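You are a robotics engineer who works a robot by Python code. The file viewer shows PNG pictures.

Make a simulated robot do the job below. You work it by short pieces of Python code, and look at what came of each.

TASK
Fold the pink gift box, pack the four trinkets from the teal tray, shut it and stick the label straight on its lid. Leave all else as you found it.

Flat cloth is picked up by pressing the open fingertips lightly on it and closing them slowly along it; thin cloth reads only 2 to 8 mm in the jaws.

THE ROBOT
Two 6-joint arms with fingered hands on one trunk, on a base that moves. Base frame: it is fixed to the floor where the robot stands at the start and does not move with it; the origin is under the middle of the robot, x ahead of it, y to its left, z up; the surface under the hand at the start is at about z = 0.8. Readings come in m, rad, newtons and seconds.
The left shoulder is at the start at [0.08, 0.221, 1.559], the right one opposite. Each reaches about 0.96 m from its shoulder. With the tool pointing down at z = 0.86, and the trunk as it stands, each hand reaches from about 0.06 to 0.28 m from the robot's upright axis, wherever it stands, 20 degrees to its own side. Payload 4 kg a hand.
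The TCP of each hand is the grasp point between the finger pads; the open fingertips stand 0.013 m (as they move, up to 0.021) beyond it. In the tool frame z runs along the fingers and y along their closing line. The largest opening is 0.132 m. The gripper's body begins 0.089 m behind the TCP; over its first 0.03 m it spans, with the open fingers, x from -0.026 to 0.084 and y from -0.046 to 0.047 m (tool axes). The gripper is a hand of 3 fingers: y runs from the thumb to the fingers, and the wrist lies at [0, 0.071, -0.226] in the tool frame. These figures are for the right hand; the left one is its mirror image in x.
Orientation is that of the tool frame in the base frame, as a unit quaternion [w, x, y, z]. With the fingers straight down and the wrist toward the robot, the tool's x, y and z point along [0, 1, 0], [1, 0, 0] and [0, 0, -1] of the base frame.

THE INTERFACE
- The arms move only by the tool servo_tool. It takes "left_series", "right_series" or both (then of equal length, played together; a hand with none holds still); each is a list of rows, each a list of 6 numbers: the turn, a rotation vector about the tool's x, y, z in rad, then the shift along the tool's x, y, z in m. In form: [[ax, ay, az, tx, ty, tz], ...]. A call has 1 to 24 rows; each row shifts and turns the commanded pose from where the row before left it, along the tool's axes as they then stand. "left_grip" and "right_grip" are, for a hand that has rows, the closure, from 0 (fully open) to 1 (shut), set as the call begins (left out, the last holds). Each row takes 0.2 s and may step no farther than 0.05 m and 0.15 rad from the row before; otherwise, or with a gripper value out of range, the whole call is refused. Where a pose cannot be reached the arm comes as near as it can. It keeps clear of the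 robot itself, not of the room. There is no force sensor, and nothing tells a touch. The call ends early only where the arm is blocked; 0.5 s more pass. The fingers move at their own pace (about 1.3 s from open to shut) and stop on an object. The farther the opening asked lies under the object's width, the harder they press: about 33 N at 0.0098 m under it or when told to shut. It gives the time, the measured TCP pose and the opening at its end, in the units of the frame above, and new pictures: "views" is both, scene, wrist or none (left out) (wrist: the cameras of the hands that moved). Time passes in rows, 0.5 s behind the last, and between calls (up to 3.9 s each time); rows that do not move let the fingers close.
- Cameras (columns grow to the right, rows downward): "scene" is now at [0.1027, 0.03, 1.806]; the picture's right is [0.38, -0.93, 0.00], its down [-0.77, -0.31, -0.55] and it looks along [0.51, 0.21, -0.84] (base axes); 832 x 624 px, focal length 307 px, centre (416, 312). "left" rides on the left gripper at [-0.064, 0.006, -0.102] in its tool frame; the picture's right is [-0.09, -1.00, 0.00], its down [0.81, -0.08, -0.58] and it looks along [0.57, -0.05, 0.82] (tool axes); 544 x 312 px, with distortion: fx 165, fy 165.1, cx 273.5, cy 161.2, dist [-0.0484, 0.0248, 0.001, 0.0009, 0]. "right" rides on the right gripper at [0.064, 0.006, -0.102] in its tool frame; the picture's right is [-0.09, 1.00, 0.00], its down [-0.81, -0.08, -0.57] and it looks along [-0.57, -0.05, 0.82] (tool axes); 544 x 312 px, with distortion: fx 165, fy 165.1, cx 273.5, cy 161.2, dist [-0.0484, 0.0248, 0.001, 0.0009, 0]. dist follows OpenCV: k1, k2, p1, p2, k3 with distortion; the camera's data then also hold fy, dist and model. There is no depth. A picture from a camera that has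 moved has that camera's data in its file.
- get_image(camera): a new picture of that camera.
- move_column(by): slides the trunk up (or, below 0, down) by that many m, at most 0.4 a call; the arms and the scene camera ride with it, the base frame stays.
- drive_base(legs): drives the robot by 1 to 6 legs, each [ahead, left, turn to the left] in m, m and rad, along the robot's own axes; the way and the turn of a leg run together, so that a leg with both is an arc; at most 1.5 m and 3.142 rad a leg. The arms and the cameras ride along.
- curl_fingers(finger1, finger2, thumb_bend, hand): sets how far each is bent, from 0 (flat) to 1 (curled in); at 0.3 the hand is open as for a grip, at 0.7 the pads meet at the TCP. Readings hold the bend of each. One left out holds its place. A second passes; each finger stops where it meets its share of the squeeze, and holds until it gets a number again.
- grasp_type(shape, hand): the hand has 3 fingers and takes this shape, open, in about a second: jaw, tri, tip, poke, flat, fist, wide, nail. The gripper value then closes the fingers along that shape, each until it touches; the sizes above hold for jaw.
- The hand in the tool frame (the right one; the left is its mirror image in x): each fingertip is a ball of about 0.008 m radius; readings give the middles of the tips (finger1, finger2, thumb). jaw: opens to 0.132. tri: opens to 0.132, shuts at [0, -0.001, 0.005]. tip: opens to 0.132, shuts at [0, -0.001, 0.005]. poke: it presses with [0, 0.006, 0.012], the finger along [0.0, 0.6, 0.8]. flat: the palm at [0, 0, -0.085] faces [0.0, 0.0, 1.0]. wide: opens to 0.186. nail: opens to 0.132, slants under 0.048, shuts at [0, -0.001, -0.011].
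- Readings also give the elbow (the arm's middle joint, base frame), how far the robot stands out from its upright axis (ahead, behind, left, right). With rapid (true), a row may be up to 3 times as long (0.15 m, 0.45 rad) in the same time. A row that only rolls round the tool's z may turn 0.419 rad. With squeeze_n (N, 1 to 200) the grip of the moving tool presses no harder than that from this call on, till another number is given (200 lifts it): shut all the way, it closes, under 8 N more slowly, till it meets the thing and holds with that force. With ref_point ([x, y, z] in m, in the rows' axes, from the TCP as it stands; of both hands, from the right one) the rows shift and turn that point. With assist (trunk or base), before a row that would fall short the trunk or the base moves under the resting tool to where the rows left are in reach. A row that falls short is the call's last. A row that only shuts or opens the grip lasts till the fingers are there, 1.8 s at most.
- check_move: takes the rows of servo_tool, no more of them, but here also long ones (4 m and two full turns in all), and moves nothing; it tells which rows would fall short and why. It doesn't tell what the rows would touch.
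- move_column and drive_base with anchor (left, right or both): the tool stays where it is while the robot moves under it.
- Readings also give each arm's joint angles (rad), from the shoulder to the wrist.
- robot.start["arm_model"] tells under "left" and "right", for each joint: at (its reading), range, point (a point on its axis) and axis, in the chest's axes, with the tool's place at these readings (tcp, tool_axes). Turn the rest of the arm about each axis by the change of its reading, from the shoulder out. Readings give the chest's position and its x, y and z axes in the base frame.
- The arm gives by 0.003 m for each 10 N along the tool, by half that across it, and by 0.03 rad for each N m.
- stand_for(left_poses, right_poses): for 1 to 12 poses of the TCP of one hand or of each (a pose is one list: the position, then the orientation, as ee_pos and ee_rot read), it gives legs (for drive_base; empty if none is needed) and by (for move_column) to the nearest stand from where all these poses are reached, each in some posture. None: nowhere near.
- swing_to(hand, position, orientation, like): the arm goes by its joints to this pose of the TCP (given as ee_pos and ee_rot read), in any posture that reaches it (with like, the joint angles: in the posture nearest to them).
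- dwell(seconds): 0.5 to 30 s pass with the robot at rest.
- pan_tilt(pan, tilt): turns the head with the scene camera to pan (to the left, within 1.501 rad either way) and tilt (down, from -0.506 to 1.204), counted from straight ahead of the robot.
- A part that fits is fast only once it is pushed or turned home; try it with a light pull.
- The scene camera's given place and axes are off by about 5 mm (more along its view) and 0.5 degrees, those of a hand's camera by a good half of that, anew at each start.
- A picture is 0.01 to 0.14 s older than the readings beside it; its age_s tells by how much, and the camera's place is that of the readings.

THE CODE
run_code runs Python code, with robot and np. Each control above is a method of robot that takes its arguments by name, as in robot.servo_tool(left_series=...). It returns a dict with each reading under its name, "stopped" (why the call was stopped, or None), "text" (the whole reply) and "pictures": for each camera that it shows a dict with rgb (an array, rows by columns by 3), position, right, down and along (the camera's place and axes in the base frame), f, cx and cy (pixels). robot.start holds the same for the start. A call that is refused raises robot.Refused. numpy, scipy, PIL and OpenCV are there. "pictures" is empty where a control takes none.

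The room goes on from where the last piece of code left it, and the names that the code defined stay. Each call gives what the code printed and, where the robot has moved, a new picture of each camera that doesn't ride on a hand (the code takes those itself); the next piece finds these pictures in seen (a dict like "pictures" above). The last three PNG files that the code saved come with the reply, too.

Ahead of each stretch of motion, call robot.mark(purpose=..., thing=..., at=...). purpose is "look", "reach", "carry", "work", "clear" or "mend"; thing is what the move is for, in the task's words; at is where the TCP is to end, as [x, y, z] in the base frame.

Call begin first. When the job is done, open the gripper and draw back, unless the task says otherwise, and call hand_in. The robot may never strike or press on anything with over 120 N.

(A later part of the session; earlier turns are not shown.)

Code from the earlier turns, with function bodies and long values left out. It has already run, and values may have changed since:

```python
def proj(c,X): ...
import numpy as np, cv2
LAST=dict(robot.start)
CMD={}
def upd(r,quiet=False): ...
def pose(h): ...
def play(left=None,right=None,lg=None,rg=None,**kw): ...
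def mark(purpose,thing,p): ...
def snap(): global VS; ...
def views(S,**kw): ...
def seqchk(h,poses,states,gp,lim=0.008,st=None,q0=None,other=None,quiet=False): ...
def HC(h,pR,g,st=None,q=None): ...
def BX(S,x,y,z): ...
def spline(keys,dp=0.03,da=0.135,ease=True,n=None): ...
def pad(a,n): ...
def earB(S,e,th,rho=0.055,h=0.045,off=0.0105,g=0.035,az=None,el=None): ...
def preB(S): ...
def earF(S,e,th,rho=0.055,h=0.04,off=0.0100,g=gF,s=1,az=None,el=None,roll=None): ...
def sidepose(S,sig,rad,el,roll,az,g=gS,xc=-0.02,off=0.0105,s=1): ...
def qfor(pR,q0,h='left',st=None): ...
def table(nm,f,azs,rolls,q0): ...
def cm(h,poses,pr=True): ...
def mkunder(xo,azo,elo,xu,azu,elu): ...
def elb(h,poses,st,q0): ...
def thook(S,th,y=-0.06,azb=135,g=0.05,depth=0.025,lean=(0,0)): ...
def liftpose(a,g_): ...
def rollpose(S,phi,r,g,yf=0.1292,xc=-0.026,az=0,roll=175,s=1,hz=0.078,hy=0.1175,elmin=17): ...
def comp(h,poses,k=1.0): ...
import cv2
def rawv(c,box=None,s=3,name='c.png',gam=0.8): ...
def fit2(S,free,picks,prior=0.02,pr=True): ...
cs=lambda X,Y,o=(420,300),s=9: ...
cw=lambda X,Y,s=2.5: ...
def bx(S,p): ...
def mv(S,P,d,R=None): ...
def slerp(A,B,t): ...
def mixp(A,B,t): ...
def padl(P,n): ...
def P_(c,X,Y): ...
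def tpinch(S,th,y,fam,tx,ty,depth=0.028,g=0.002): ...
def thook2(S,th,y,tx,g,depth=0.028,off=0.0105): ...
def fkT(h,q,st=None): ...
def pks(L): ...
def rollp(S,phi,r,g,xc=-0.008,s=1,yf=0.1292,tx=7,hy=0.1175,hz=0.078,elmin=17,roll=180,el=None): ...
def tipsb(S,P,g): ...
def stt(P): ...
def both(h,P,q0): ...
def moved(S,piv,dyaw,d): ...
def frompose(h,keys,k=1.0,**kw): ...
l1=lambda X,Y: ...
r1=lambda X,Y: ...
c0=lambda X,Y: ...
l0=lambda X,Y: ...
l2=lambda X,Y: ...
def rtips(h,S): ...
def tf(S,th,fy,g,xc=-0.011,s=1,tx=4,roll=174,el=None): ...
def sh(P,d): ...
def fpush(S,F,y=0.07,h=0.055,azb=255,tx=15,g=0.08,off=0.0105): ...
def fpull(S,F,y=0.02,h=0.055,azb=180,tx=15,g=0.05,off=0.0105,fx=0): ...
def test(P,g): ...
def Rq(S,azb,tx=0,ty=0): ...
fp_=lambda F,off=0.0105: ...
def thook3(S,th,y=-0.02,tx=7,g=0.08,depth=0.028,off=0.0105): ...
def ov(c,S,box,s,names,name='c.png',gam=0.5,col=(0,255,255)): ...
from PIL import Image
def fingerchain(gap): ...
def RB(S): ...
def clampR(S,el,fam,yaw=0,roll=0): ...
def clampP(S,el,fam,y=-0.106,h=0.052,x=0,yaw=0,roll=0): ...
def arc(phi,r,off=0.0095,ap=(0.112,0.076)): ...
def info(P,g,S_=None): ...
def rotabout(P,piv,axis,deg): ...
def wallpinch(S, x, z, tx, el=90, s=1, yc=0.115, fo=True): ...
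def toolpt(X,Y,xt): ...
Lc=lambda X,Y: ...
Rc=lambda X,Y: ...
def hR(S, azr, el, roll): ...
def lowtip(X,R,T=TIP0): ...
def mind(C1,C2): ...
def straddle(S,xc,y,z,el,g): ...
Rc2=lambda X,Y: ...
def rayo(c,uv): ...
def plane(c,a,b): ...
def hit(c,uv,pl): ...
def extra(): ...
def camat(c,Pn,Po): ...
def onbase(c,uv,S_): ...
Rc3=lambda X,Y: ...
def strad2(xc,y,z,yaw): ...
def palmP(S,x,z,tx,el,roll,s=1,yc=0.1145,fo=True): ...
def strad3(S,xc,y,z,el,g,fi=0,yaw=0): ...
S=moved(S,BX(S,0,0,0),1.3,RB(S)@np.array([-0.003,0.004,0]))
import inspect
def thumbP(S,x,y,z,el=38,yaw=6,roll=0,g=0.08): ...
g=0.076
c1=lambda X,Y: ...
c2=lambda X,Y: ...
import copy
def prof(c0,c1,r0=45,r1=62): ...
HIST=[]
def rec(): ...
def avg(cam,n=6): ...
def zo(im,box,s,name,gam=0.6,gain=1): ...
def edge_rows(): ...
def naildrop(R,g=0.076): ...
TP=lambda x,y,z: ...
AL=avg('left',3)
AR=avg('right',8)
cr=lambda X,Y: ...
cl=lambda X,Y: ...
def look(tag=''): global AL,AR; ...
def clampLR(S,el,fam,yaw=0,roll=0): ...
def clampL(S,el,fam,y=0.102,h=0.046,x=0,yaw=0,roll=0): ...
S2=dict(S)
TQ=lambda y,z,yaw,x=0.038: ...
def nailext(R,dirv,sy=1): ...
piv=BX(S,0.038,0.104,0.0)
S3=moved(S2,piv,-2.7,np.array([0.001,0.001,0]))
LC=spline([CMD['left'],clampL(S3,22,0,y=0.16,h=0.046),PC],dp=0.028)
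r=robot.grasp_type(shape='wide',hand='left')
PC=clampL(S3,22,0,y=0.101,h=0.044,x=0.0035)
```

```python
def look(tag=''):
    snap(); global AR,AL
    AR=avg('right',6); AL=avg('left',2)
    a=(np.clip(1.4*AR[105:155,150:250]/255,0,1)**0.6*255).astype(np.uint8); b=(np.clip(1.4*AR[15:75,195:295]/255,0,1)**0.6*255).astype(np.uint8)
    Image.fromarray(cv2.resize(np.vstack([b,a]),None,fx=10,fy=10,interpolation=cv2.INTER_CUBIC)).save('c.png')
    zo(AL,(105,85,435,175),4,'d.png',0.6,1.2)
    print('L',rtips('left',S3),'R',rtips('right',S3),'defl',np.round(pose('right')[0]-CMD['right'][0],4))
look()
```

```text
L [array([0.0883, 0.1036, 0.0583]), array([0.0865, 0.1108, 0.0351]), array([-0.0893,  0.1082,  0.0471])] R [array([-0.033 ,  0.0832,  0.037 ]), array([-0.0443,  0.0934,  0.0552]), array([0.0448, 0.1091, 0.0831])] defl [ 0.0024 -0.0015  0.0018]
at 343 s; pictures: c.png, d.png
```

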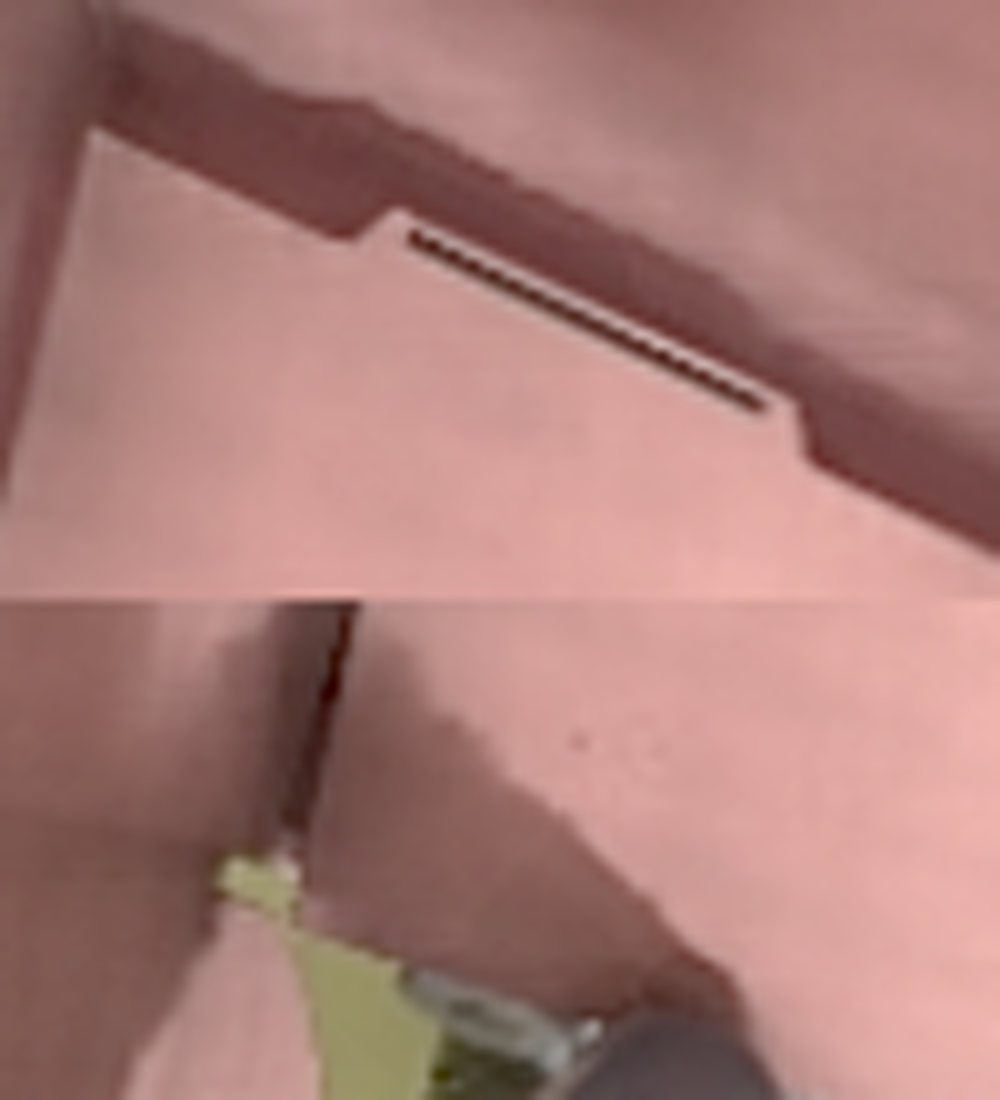

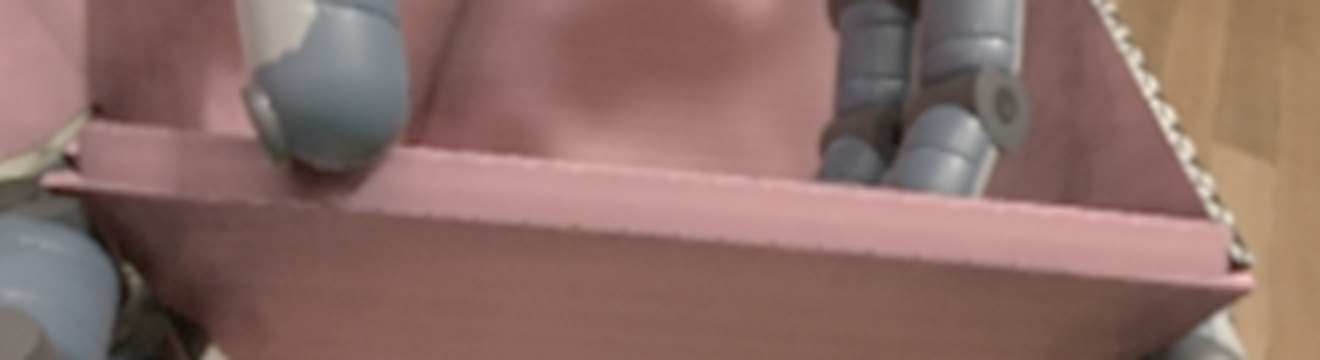

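```python
mark('work','left inner wall of the pink gift box',TQ(0.1045,0.079,-9)[0])
rows=[TQ(0.1042,0.0805,-4),TQ(0.1044,0.080,-5.5),TQ(0.1045,0.0795,-7),TQ(0.1045,0.079,-8.2),TQ(0.1045,0.079,-9.2)]
seqchk('right',rows,[S3]*5,[g]*5,lim=0.006,other=HC('left',pose('left'),0.16))
play(right=rows); extra()
look()
```

```text
right 5 rows; ikerr 0.0001 margin [1.38 1.02 0.88 1.42 0.35 0.56] max step 0.02 other (np.float64(0.022), 'f21', 'th2', 4) q end [ 0.49 -0.14  1.69  1.44 -1.58  2.45]
    ('f12', 'IL') rows 0-4 min -6.0 mm at 4
    ('f22', 'IL') rows 0-4 min -8.0 mm at 2
    ('th2', 'eBL') rows 0-4 min -0.4 mm at 4
    ('th2', 'SL') rows 0-4 min -0.9 mm at 4
    ('th2', 'tL') rows 0-4 min -8.0 mm at 4
    ('th2', 'IL') rows 0-4 min -7.0 mm at 3
    ('f20', 'F') rows 2-4 min 3.3 mm at 4
    ('f22', 'eFL') rows 2-4 min 0.3 mm at 4
    ('f21', 'F') rows 3-4 min 4.8 mm at 4
    ('f22', 'SL') rows 3-4 min 3.9 mm at 4
left p [0.5971 0.3725 0.8477] err mm [-3.9  0.3  0.7] deg [-0.  -0.1 -0.6] gap 0.1641 q [-0.43 -0.    1.5   1.28 -1.61  0.16]
right p [0.5997 0.3684 0.8698] err mm [ 2.9 -3.   4.3] deg [ 0.5 -1.1  0.4] gap 0.0774 q [ 0.5  -0.13  1.7   1.45 -1.6   2.44]
['t: 344.7'] None
L [array([0.0913, 0.1026, 0.0576]), array([0.0873, 0.1111, 0.0359]), array([-0.0909,  0.1092,  0.0467])] R [array([-0.0352,  0.0913,  0.0367]), array([-0.0455,  0.1027,  0.0548]), array([0.0444, 0.108 , 0.0841])] defl [ 0.0029 -0.003   0.0043]
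at 345 s; pictures: scene, c.png, d.png
```

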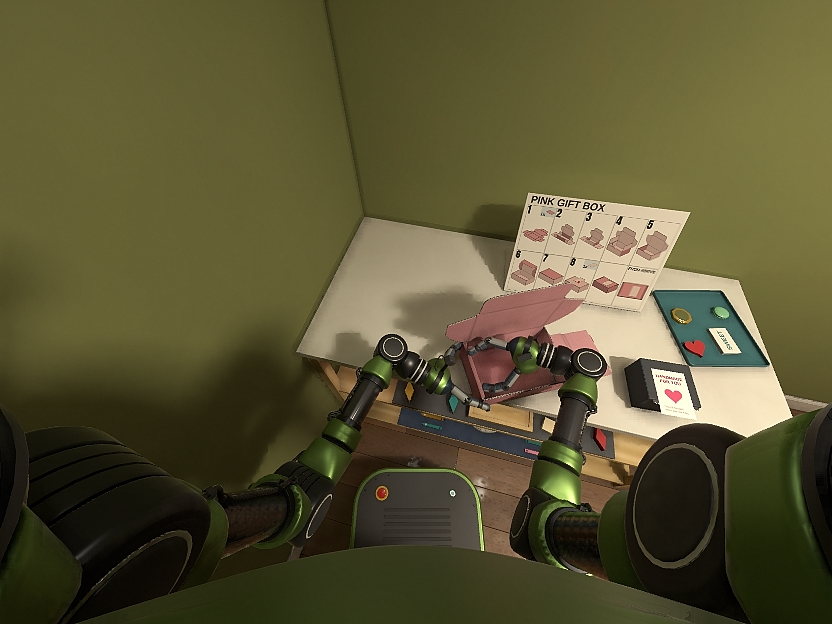

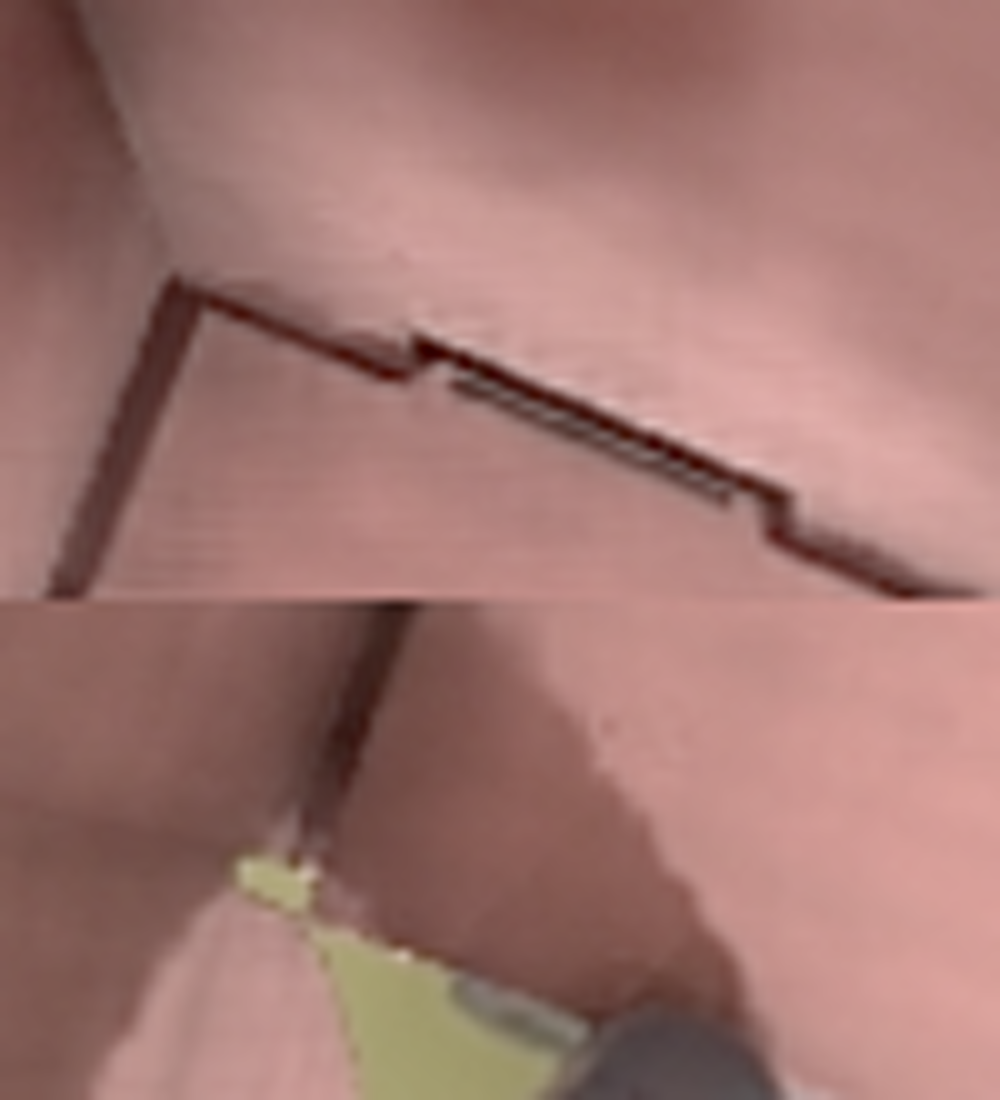

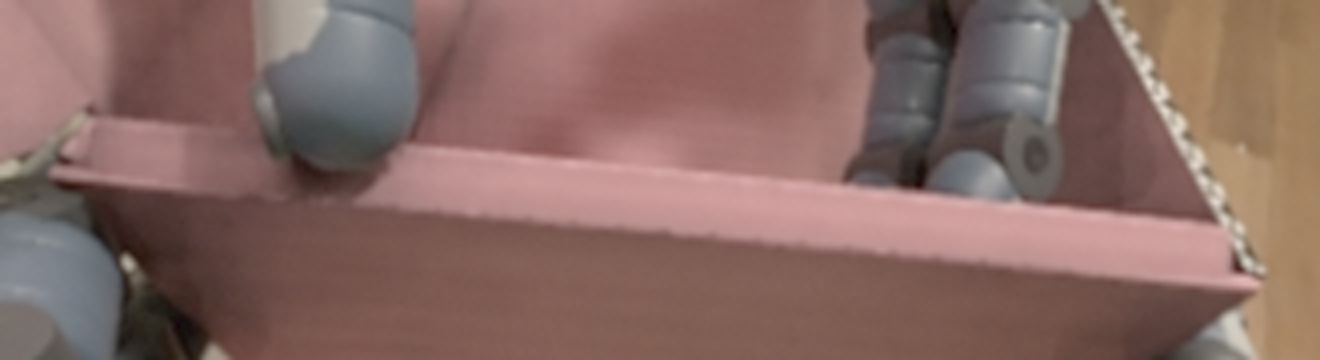

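```python
play(right=[TQ(0.105,0.076,-9.2),TQ(0.1055,0.073,-9.0),TQ(0.106,0.071,-8.8)]); extra()
look()
```

```text
left p [0.5968 0.3724 0.8479] err mm [-4.1  0.2  0.9] deg [-0.1 -0.3 -0.6] gap 0.164 q [-0.43 -0.    1.5   1.28 -1.61  0.16]
right p [0.5981 0.3673 0.8664] err mm [ 1.9 -5.2  8.9] deg [ 1.6 -1.7  0.6] gap 0.0774 q [ 0.51 -0.13  1.67  1.47 -1.61  2.41]
['t: 345.9'] None
L [array([0.091 , 0.1027, 0.0579]), array([0.0871, 0.1111, 0.0363]), array([-0.0912,  0.1094,  0.0467])] R [array([-0.0365,  0.0911,  0.0326]), array([-0.0462,  0.1017,  0.0504]), array([0.0432, 0.1078, 0.0822])] defl [ 0.0019 -0.0052  0.0089]
at 346 s; pictures: scene, c.png, d.png
```

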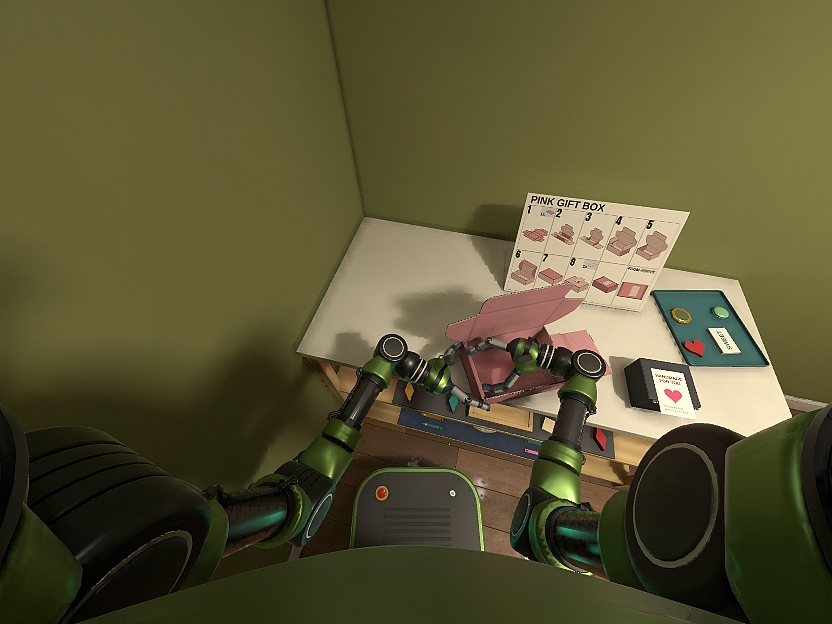

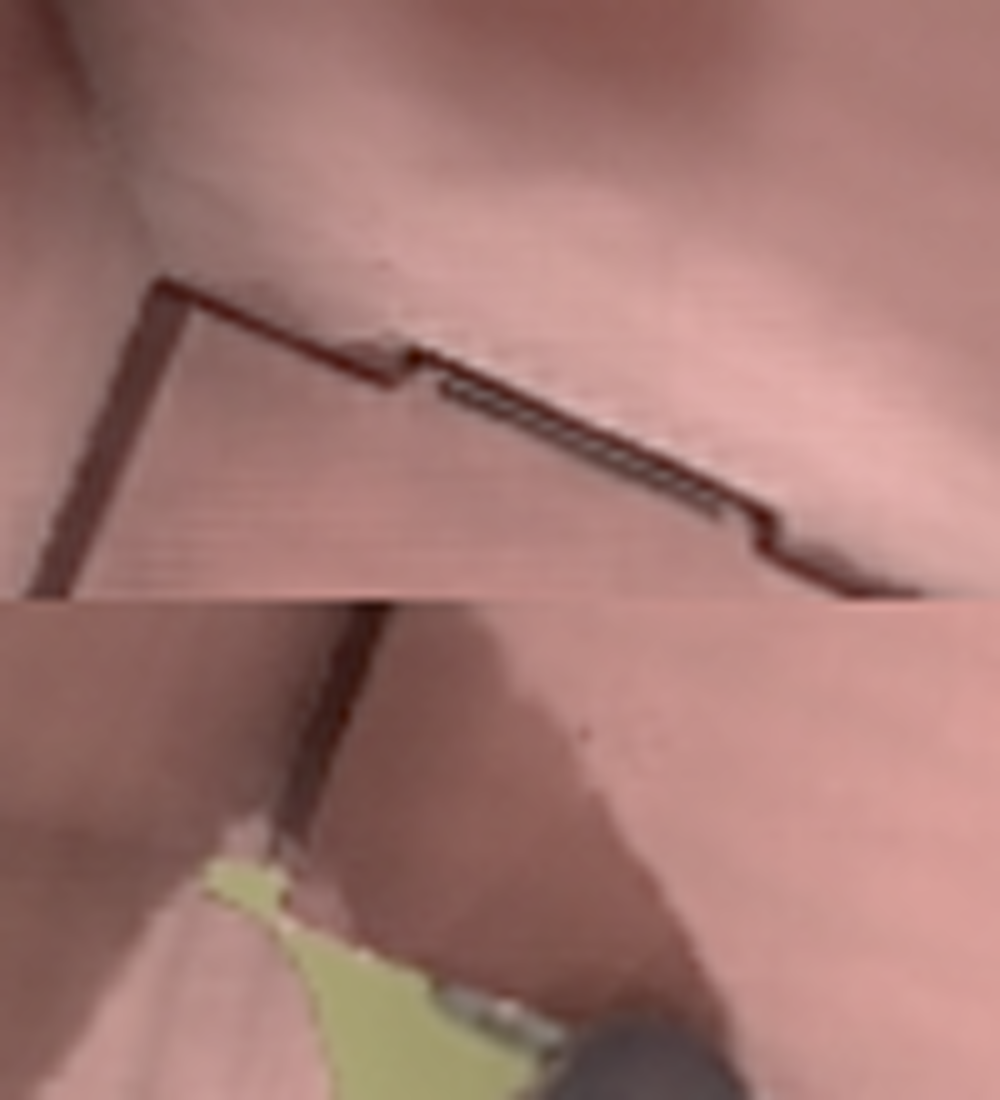

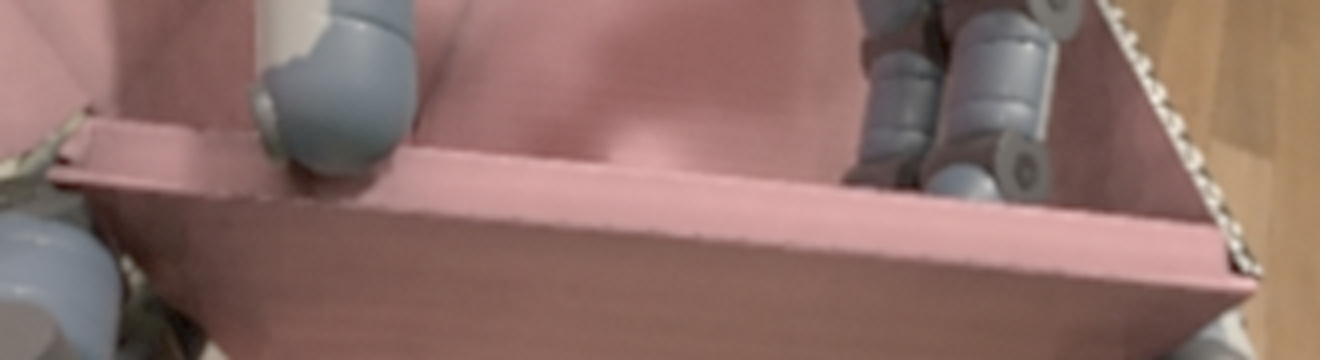

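```python
HIST.append((copy.deepcopy(VS),dict(LAST))); ARp,ALp=AR.copy(),AL.copy()
play(right=[TQ(0.106,0.071,-8.2),TQ(0.106,0.071,-7.7),TQ(0.106,0.071,-7.2)]); extra()
look()
```

```text
left p [0.5967 0.3726 0.8479] err mm [-4.3  0.4  0.9] deg [-0.1 -0.2 -0.5] gap 0.164 q [-0.43 -0.    1.5   1.28 -1.61  0.16]
right p [0.5989 0.3685 0.8674] err mm [ 2.  -3.1  9.9] deg [ 1.8 -2.  -0.3] gap 0.077 q [ 0.5  -0.12  1.66  1.48 -1.62  2.4 ]
['t: 346.8'] None
L [array([0.091 , 0.1031, 0.0578]), array([0.087 , 0.1115, 0.0361]), array([-0.0913,  0.1094,  0.0468])] R [array([-0.035 ,  0.0912,  0.0334]), array([-0.0466,  0.1016,  0.0506]), array([0.0425, 0.1103, 0.083 ])] defl [ 0.002  -0.0031  0.0099]
at 347 s; pictures: scene, c.png, d.png
```

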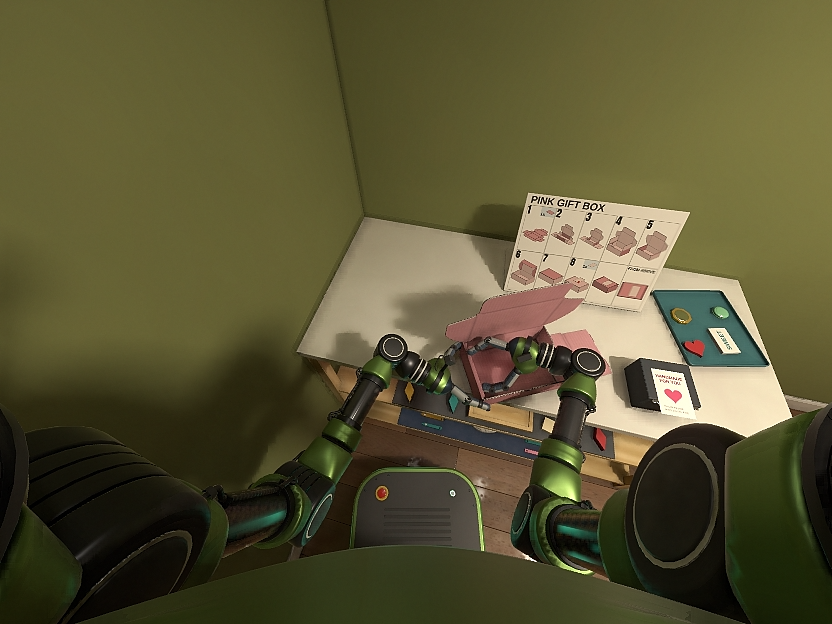

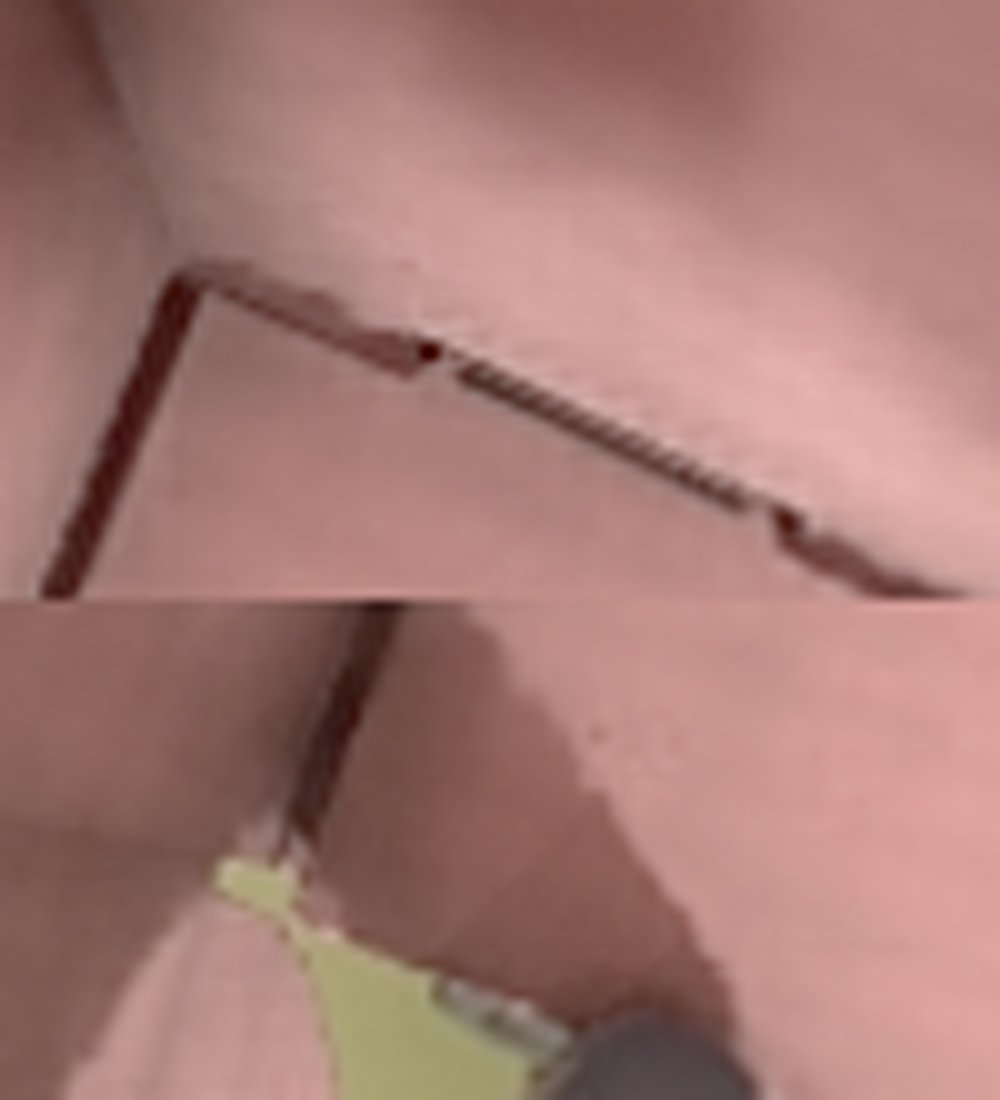

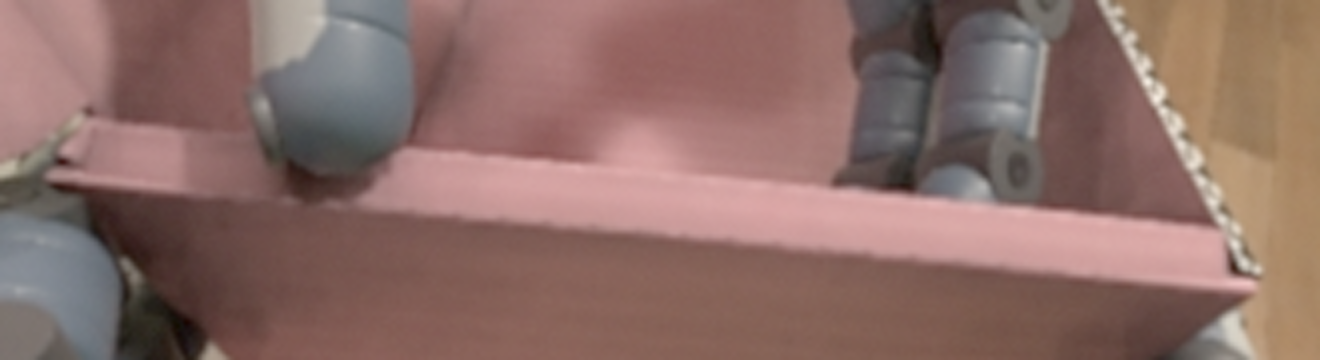

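```python
play(right=[TQ(0.106,0.071,-6.6),TQ(0.106,0.071,-6.0),TQ(0.106,0.071,-5.4)]); extra()
look()
```

```text
left p [0.5967 0.3729 0.8478] err mm [-4.3  0.7  0.8] deg [-0.2 -0.3 -0.4] gap 0.1641 q [-0.43 -0.    1.5   1.28 -1.6   0.16]
right p [0.6001 0.3683 0.8666] err mm [ 2.2 -2.2  9.1] deg [ 1.8 -2.  -0.1] gap 0.0778 q [ 0.49 -0.09  1.64  1.48 -1.64  2.4 ]
['t: 348.0'] None
L [array([0.0911, 0.1035, 0.0578]), array([0.0871, 0.1118, 0.0361]), array([-0.0911,  0.1096,  0.0466])] R [array([-0.0337,  0.0893,  0.0325]), array([-0.0457,  0.0993,  0.0498]), array([0.043 , 0.1112, 0.0822])] defl [ 0.0022 -0.0022  0.0091]
at 348 s; pictures: scene, c.png, d.png
```

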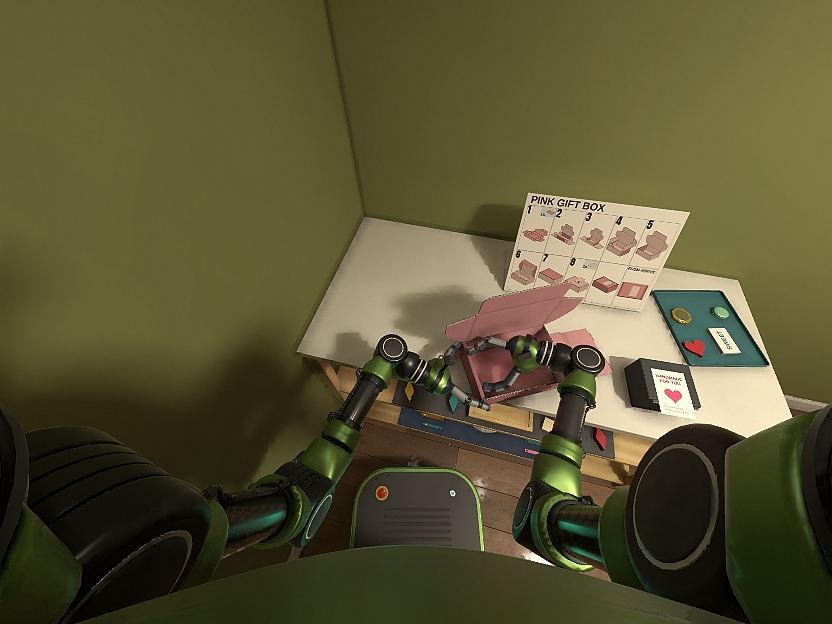

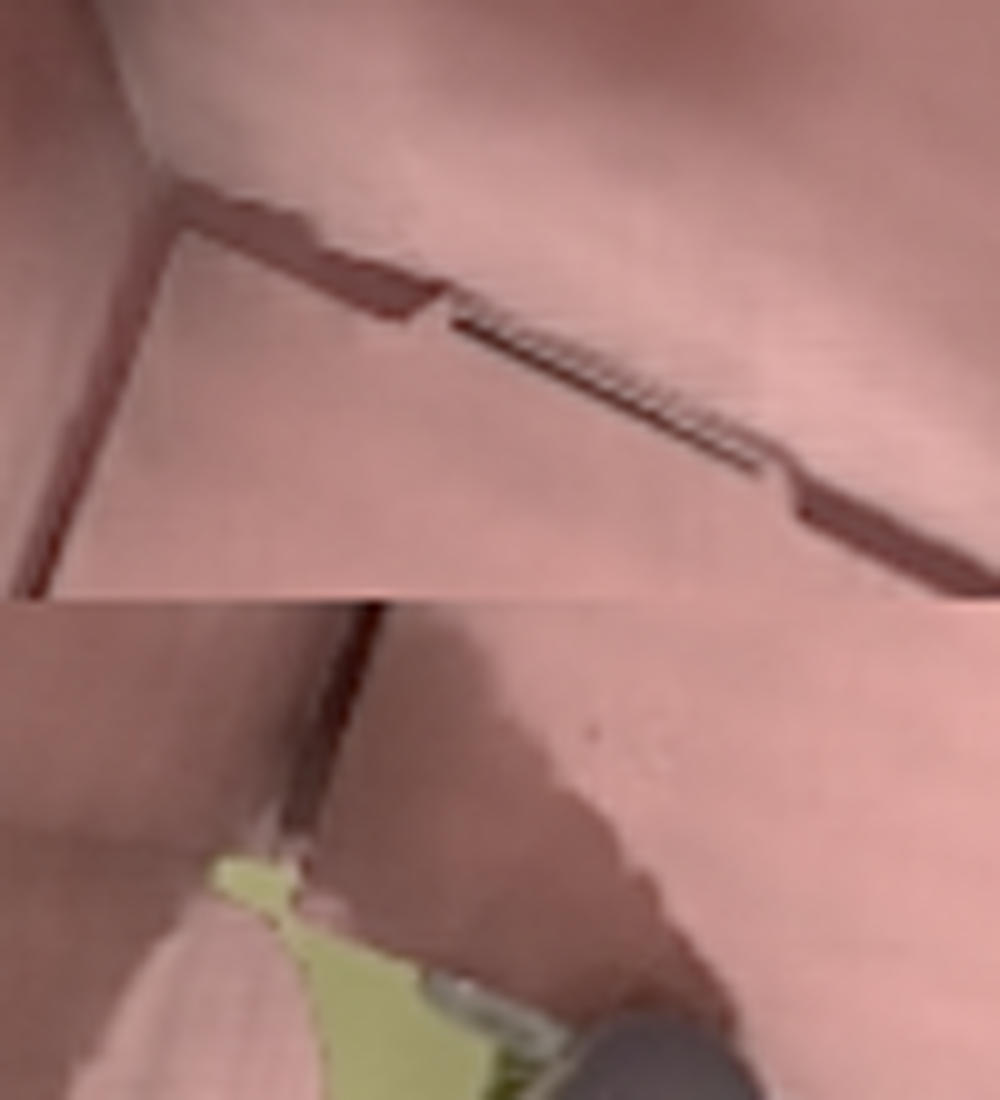

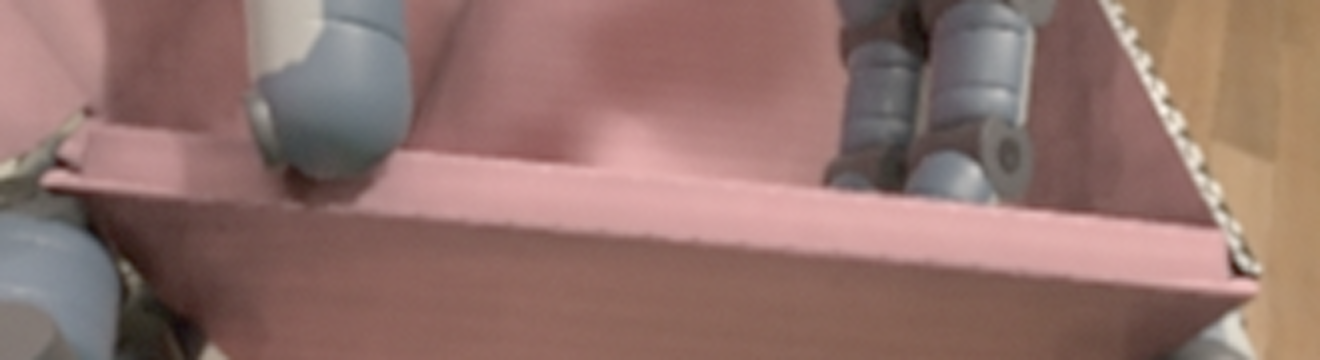

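```python
def ledges():
    im=AL; out=[]
    for c in (230,250,270,290):
        pr=im[110:165,c-2:c+3].mean(axis=(1,2)); d=np.diff(cv2.GaussianBlur(pr[:,None],(1,3),0)[:,0])
        o=[]
        for sgn in (1,-1):
            i=np.argmax(sgn*d); w=np.clip(sgn*d[max(i-2,0):i+3],0,None); o.append(round(110.5+float((np.arange(max(i-2,0),max(i-2,0)+len(w))*w).sum()/w.sum()),2))
        out.append(o)
    print('left edges',out,'width',[round(b-a,2) for a,b in out])
ALn=AL.copy(); AL=ALp; ledges(); AL=ALn; ledges()
play(right=[TQ(0.106,0.071,-4.4),TQ(0.106,0.071,-3.4),TQ(0.106,0.071,-2.4)]); extra()
look(); ledges()
```

```text
left edges [[123.28, 139.25], [125.04, 141.22], [114.69, 142.63], [128.71, 144.58]] width [15.97, 16.18, 27.94, 15.87]
left edges [[124.26, 140.37], [126.0, 142.34], [121.65, 143.77], [129.33, 145.63]] width [16.11, 16.34, 22.12, 16.3]
left p [0.597  0.3727 0.8479] err mm [-3.9  0.5  0.9] deg [-0.  -0.2 -0.3] gap 0.1641 q [-0.43 -0.    1.5   1.28 -1.6   0.16]
right p [0.6009 0.3657 0.8659] err mm [ 1.3 -3.3  8.4] deg [ 2.  -1.6 -0.4] gap 0.0738 q [ 0.48 -0.06  1.6   1.47 -1.69  2.4 ]
['t: 349.3'] None
L [array([0.0913, 0.1033, 0.0579]), array([0.0877, 0.11  , 0.0354]), array([-0.0909,  0.1103,  0.0479])] R [array([-0.0314,  0.0847,  0.033 ]), array([-0.0419,  0.0953,  0.0521]), array([0.0446, 0.1091, 0.0834])] defl [ 0.0013 -0.0033  0.0084]
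left edges [[124.51, 140.45], [126.09, 142.4], [122.57, 144.1], [129.47, 145.67]] width [15.94, 16.31, 21.53, 16.2]
at 349 s; pictures: scene, c.png, d.png
```

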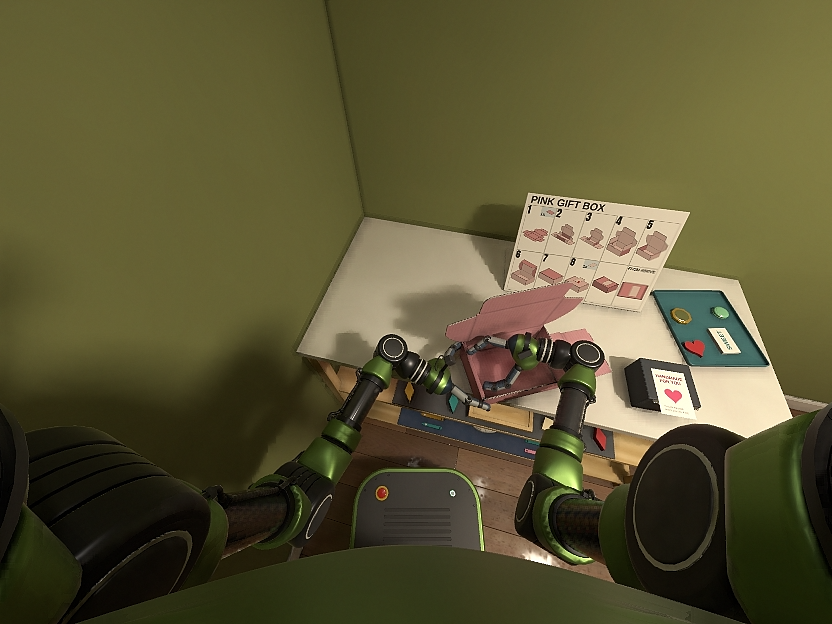

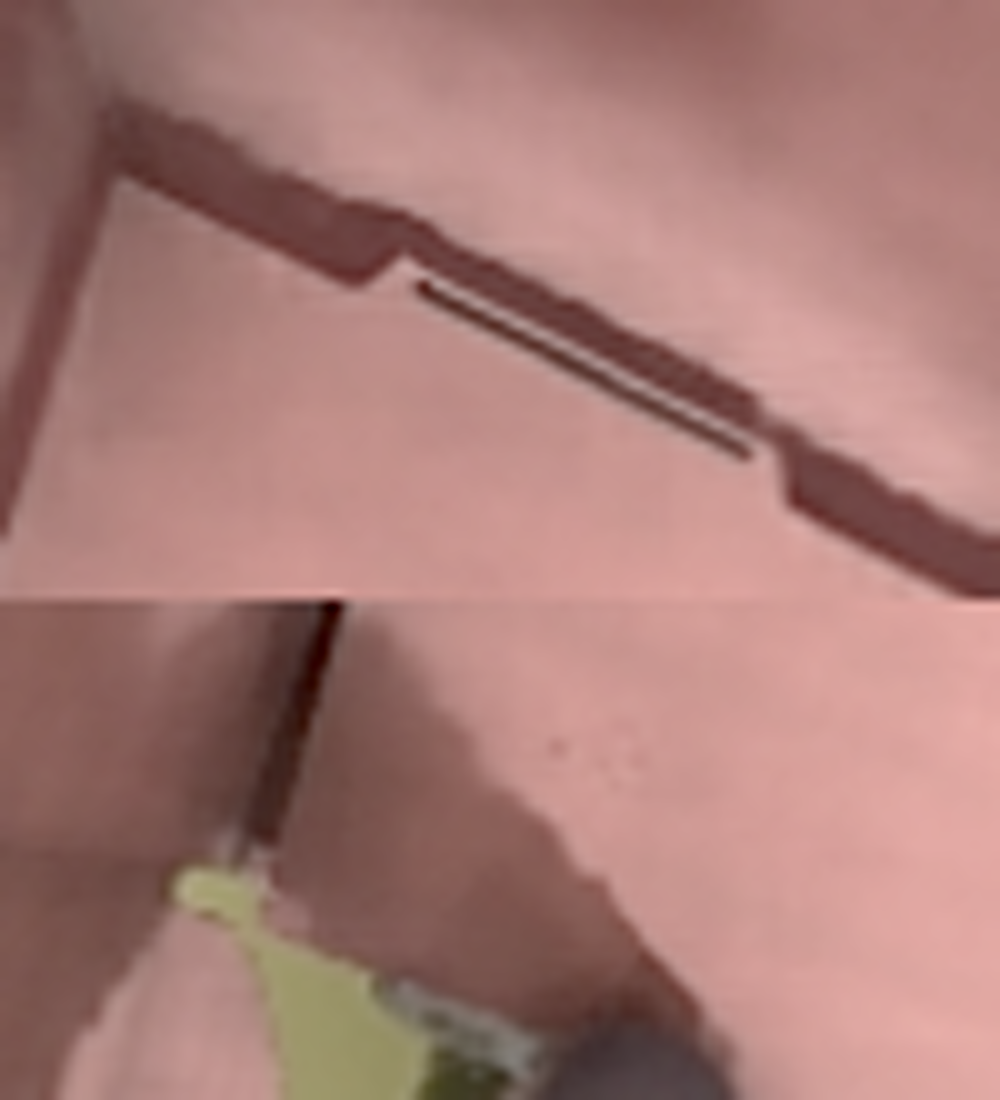

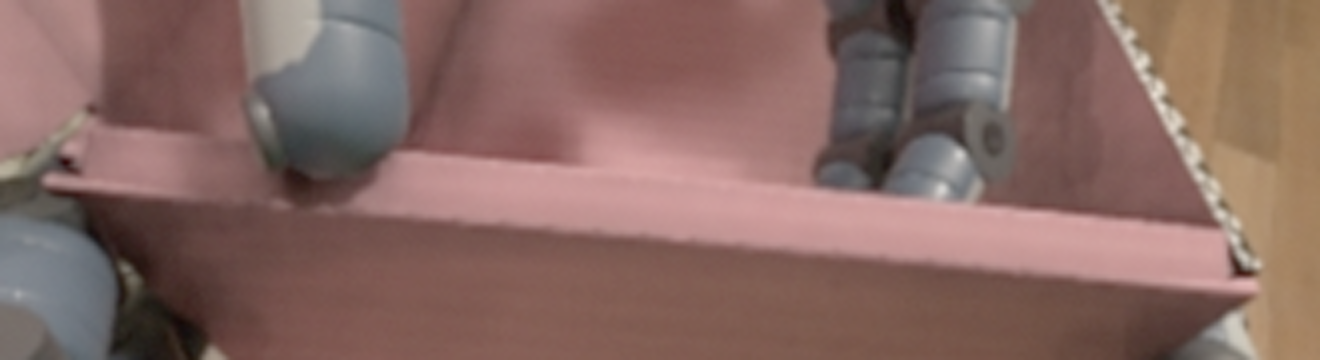

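```python
AL=avg('left',10); AR=avg('right',10)
zo(AL,(110,105,160,145),24,'c.png',0.6,1.3)
zo(AL,(385,125,435,165),24,'d.png',0.6,1.3)
zo(AR,(330,150,380,200),20,'e.png',0.6,1.6)
print(bx(S3,VS['left']['position']),bx(S3,VS['right']['position']))
```

```text
[0.006  0.1736 0.1409] [ 0.0256 -0.0218  0.0614]
at 349 s; pictures: c.png, d.png, e.png
```

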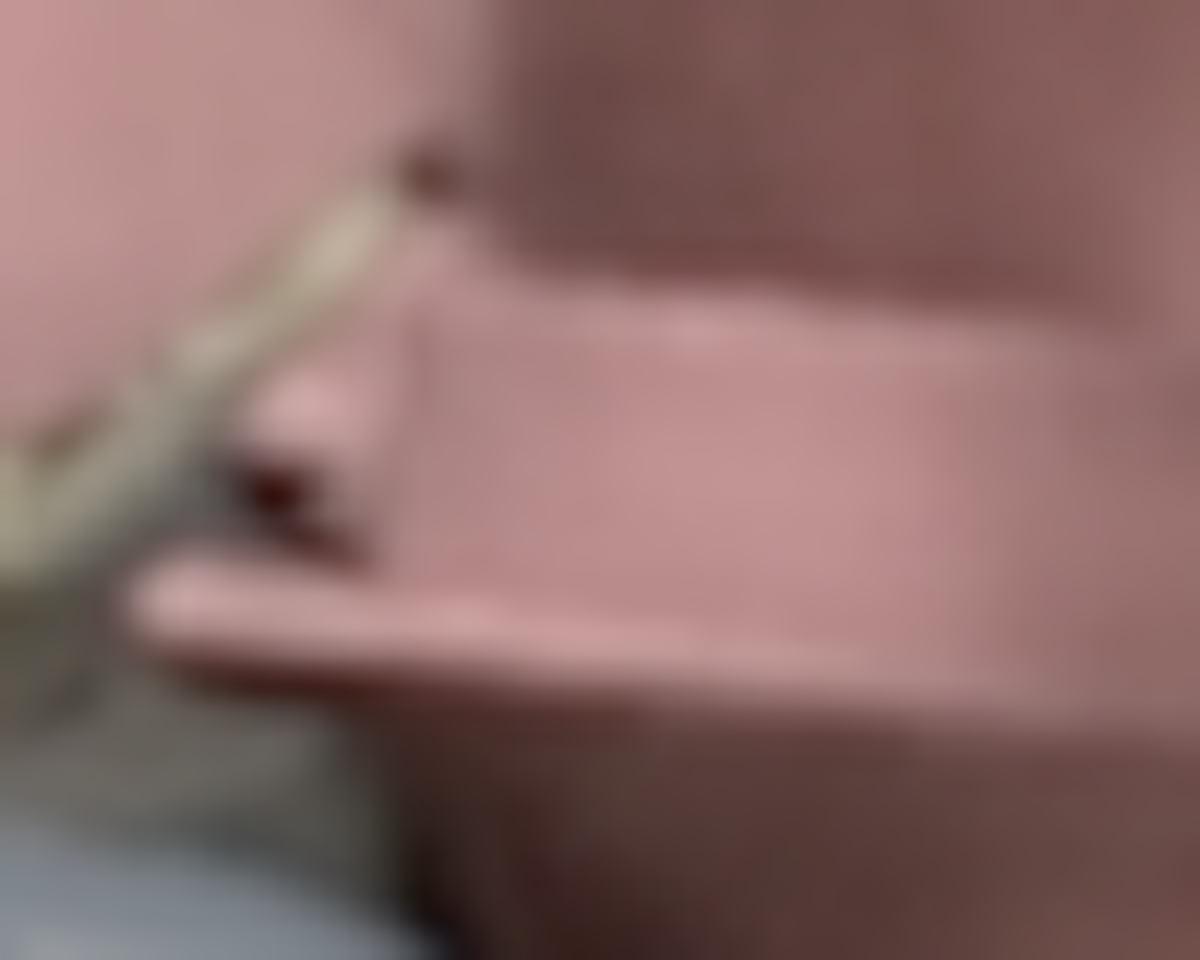

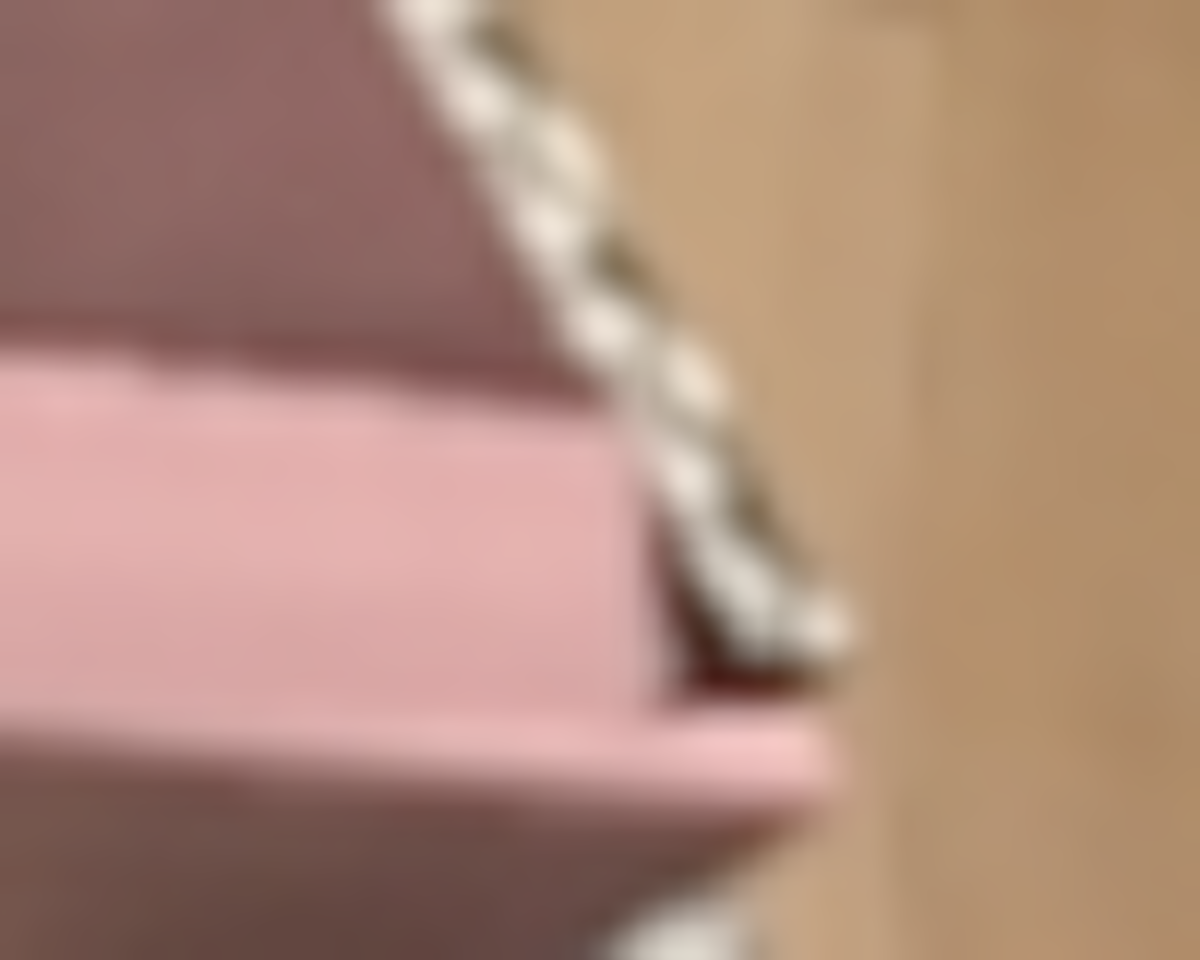

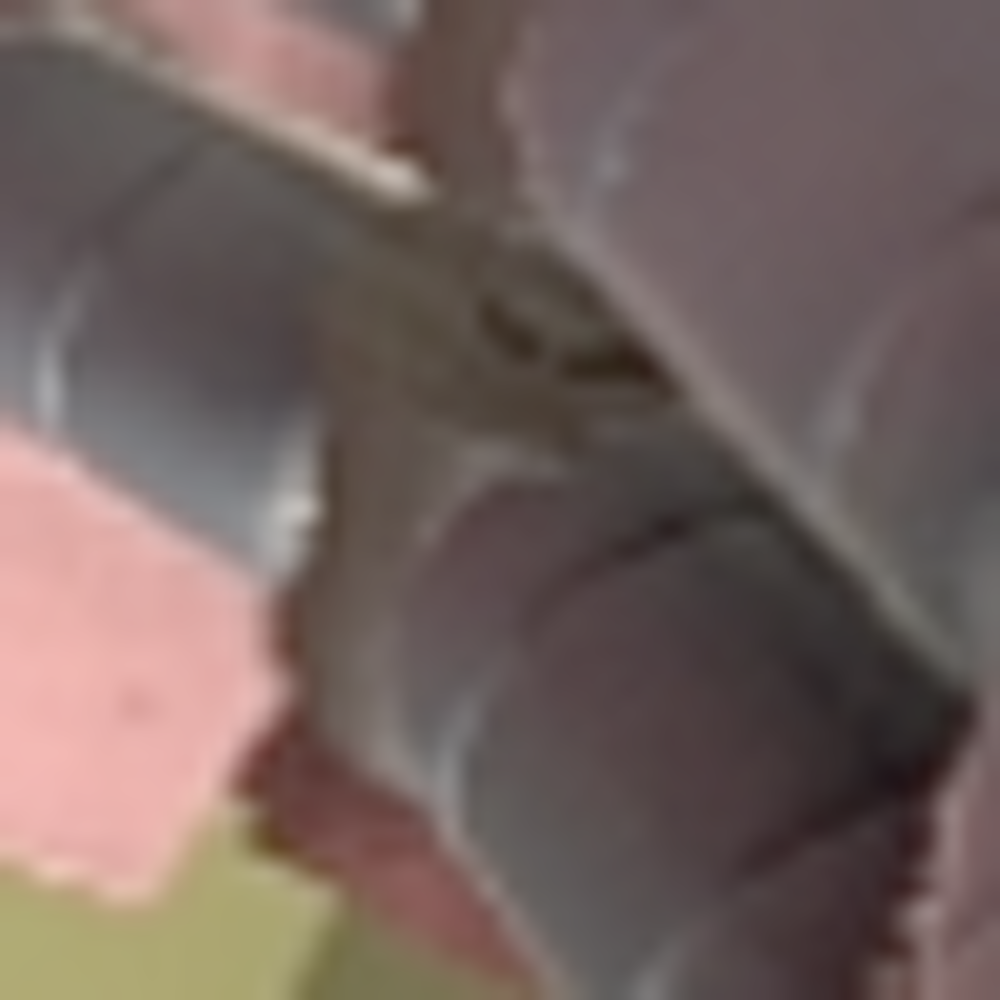

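```python
cb=lambda X,Y:(110+(X+0.5)/24-0.5,105+(Y+0.5)/24-0.5); cf=lambda X,Y:(385+(X+0.5)/24-0.5,125+(Y+0.5)/24-0.5)
def pair(ub,uf,w):
    o,d1=rayo(VS['left'],ub); _,d2=rayo(VS['left'],uf); ob=bx(S3,o); d1=RB(S3).T@d1; d2=RB(S3).T@d2
    # both points at the same distance in the y-z plane
    n1=np.hypot(d1[1],d1[2]); n2=np.hypot(d2[1],d2[2]); t=2*w/(d1[0]/n1-d2[0]/n2)
    return np.round(ob+d1/n1*t,4),np.round(ob+d2/n2*t,4)
for w in (0.0735,0.0745):
    print('inner',pair(cb(435,275),cf(612,412),w)); print('outer',pair(cb(375,575),cf(665,712),w))
for w in (0.0785,0.0795):
    print('SL in',pair(cb(150,560),cf(835,718),w)); print('SL out',pair(cb(125,640),cf(838,810),w))
```

```text
inner (array([0.0755, 0.1136, 0.0804]), array([-0.0715,  0.115 ,  0.0791]))
outer (array([0.0751, 0.1198, 0.0781]), array([-0.0719,  0.1215,  0.0766]))
inner (array([0.0764, 0.1128, 0.0796]), array([-0.0726,  0.1142,  0.0783]))
outer (array([0.0761, 0.119 , 0.0772]), array([-0.0729,  0.1208,  0.0757]))
SL in (array([0.0803, 0.1192, 0.0774]), array([-0.0767,  0.1208,  0.0761]))
SL out (array([0.0804, 0.1208, 0.0767]), array([-0.0766,  0.1227,  0.0752]))
SL in (array([0.0812, 0.1185, 0.0766]), array([-0.0778,  0.1201,  0.0752]))
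SL out (array([0.0813, 0.1201, 0.0759]), array([-0.0777,  0.1221,  0.0743]))
at 349 s; pictures: none, as the robot has not moved
```

```python
zo(AL,(155,85,225,145),18,'c.png',0.6,1.3)
zo(AR,(185,125,245,175),20,'d.png',0.6,1.8)
p,R=pose('right'); X=p+R@np.array(LAST['right_fingertips'][2])
uv=proj(VS['left'],X); print('ball in c',(uv[0]-155+0.5)*18,(uv[1]-85+0.5)*18,np.linalg.norm(X-VS['left']['position']))
uv=proj(VS['right'],X); print('ball in d',(uv[0]-185+0.5)*20,(uv[1]-125+0.5)*20)
for s in (1,-1):
    N=X+R@np.array([s*0.0055,-0.0051,0.009]); uv=proj(VS['left'],N); print('nail',np.round(bx(S3,N),4),(uv[0]-155+0.5)*18,(uv[1]-85+0.5)*18)
```

```text
ball in c 660.4119773296542 454.3837907000857 0.09457076526861717
ball in d 503.6669357396113 658.2793295367492
nail [0.0519 0.1157 0.0771] 403.5677149740387 770.3609358770599
nail [0.0466 0.1205 0.0855] 415.847278630747 686.6833233457991
at 349 s; pictures: c.png, d.png
```

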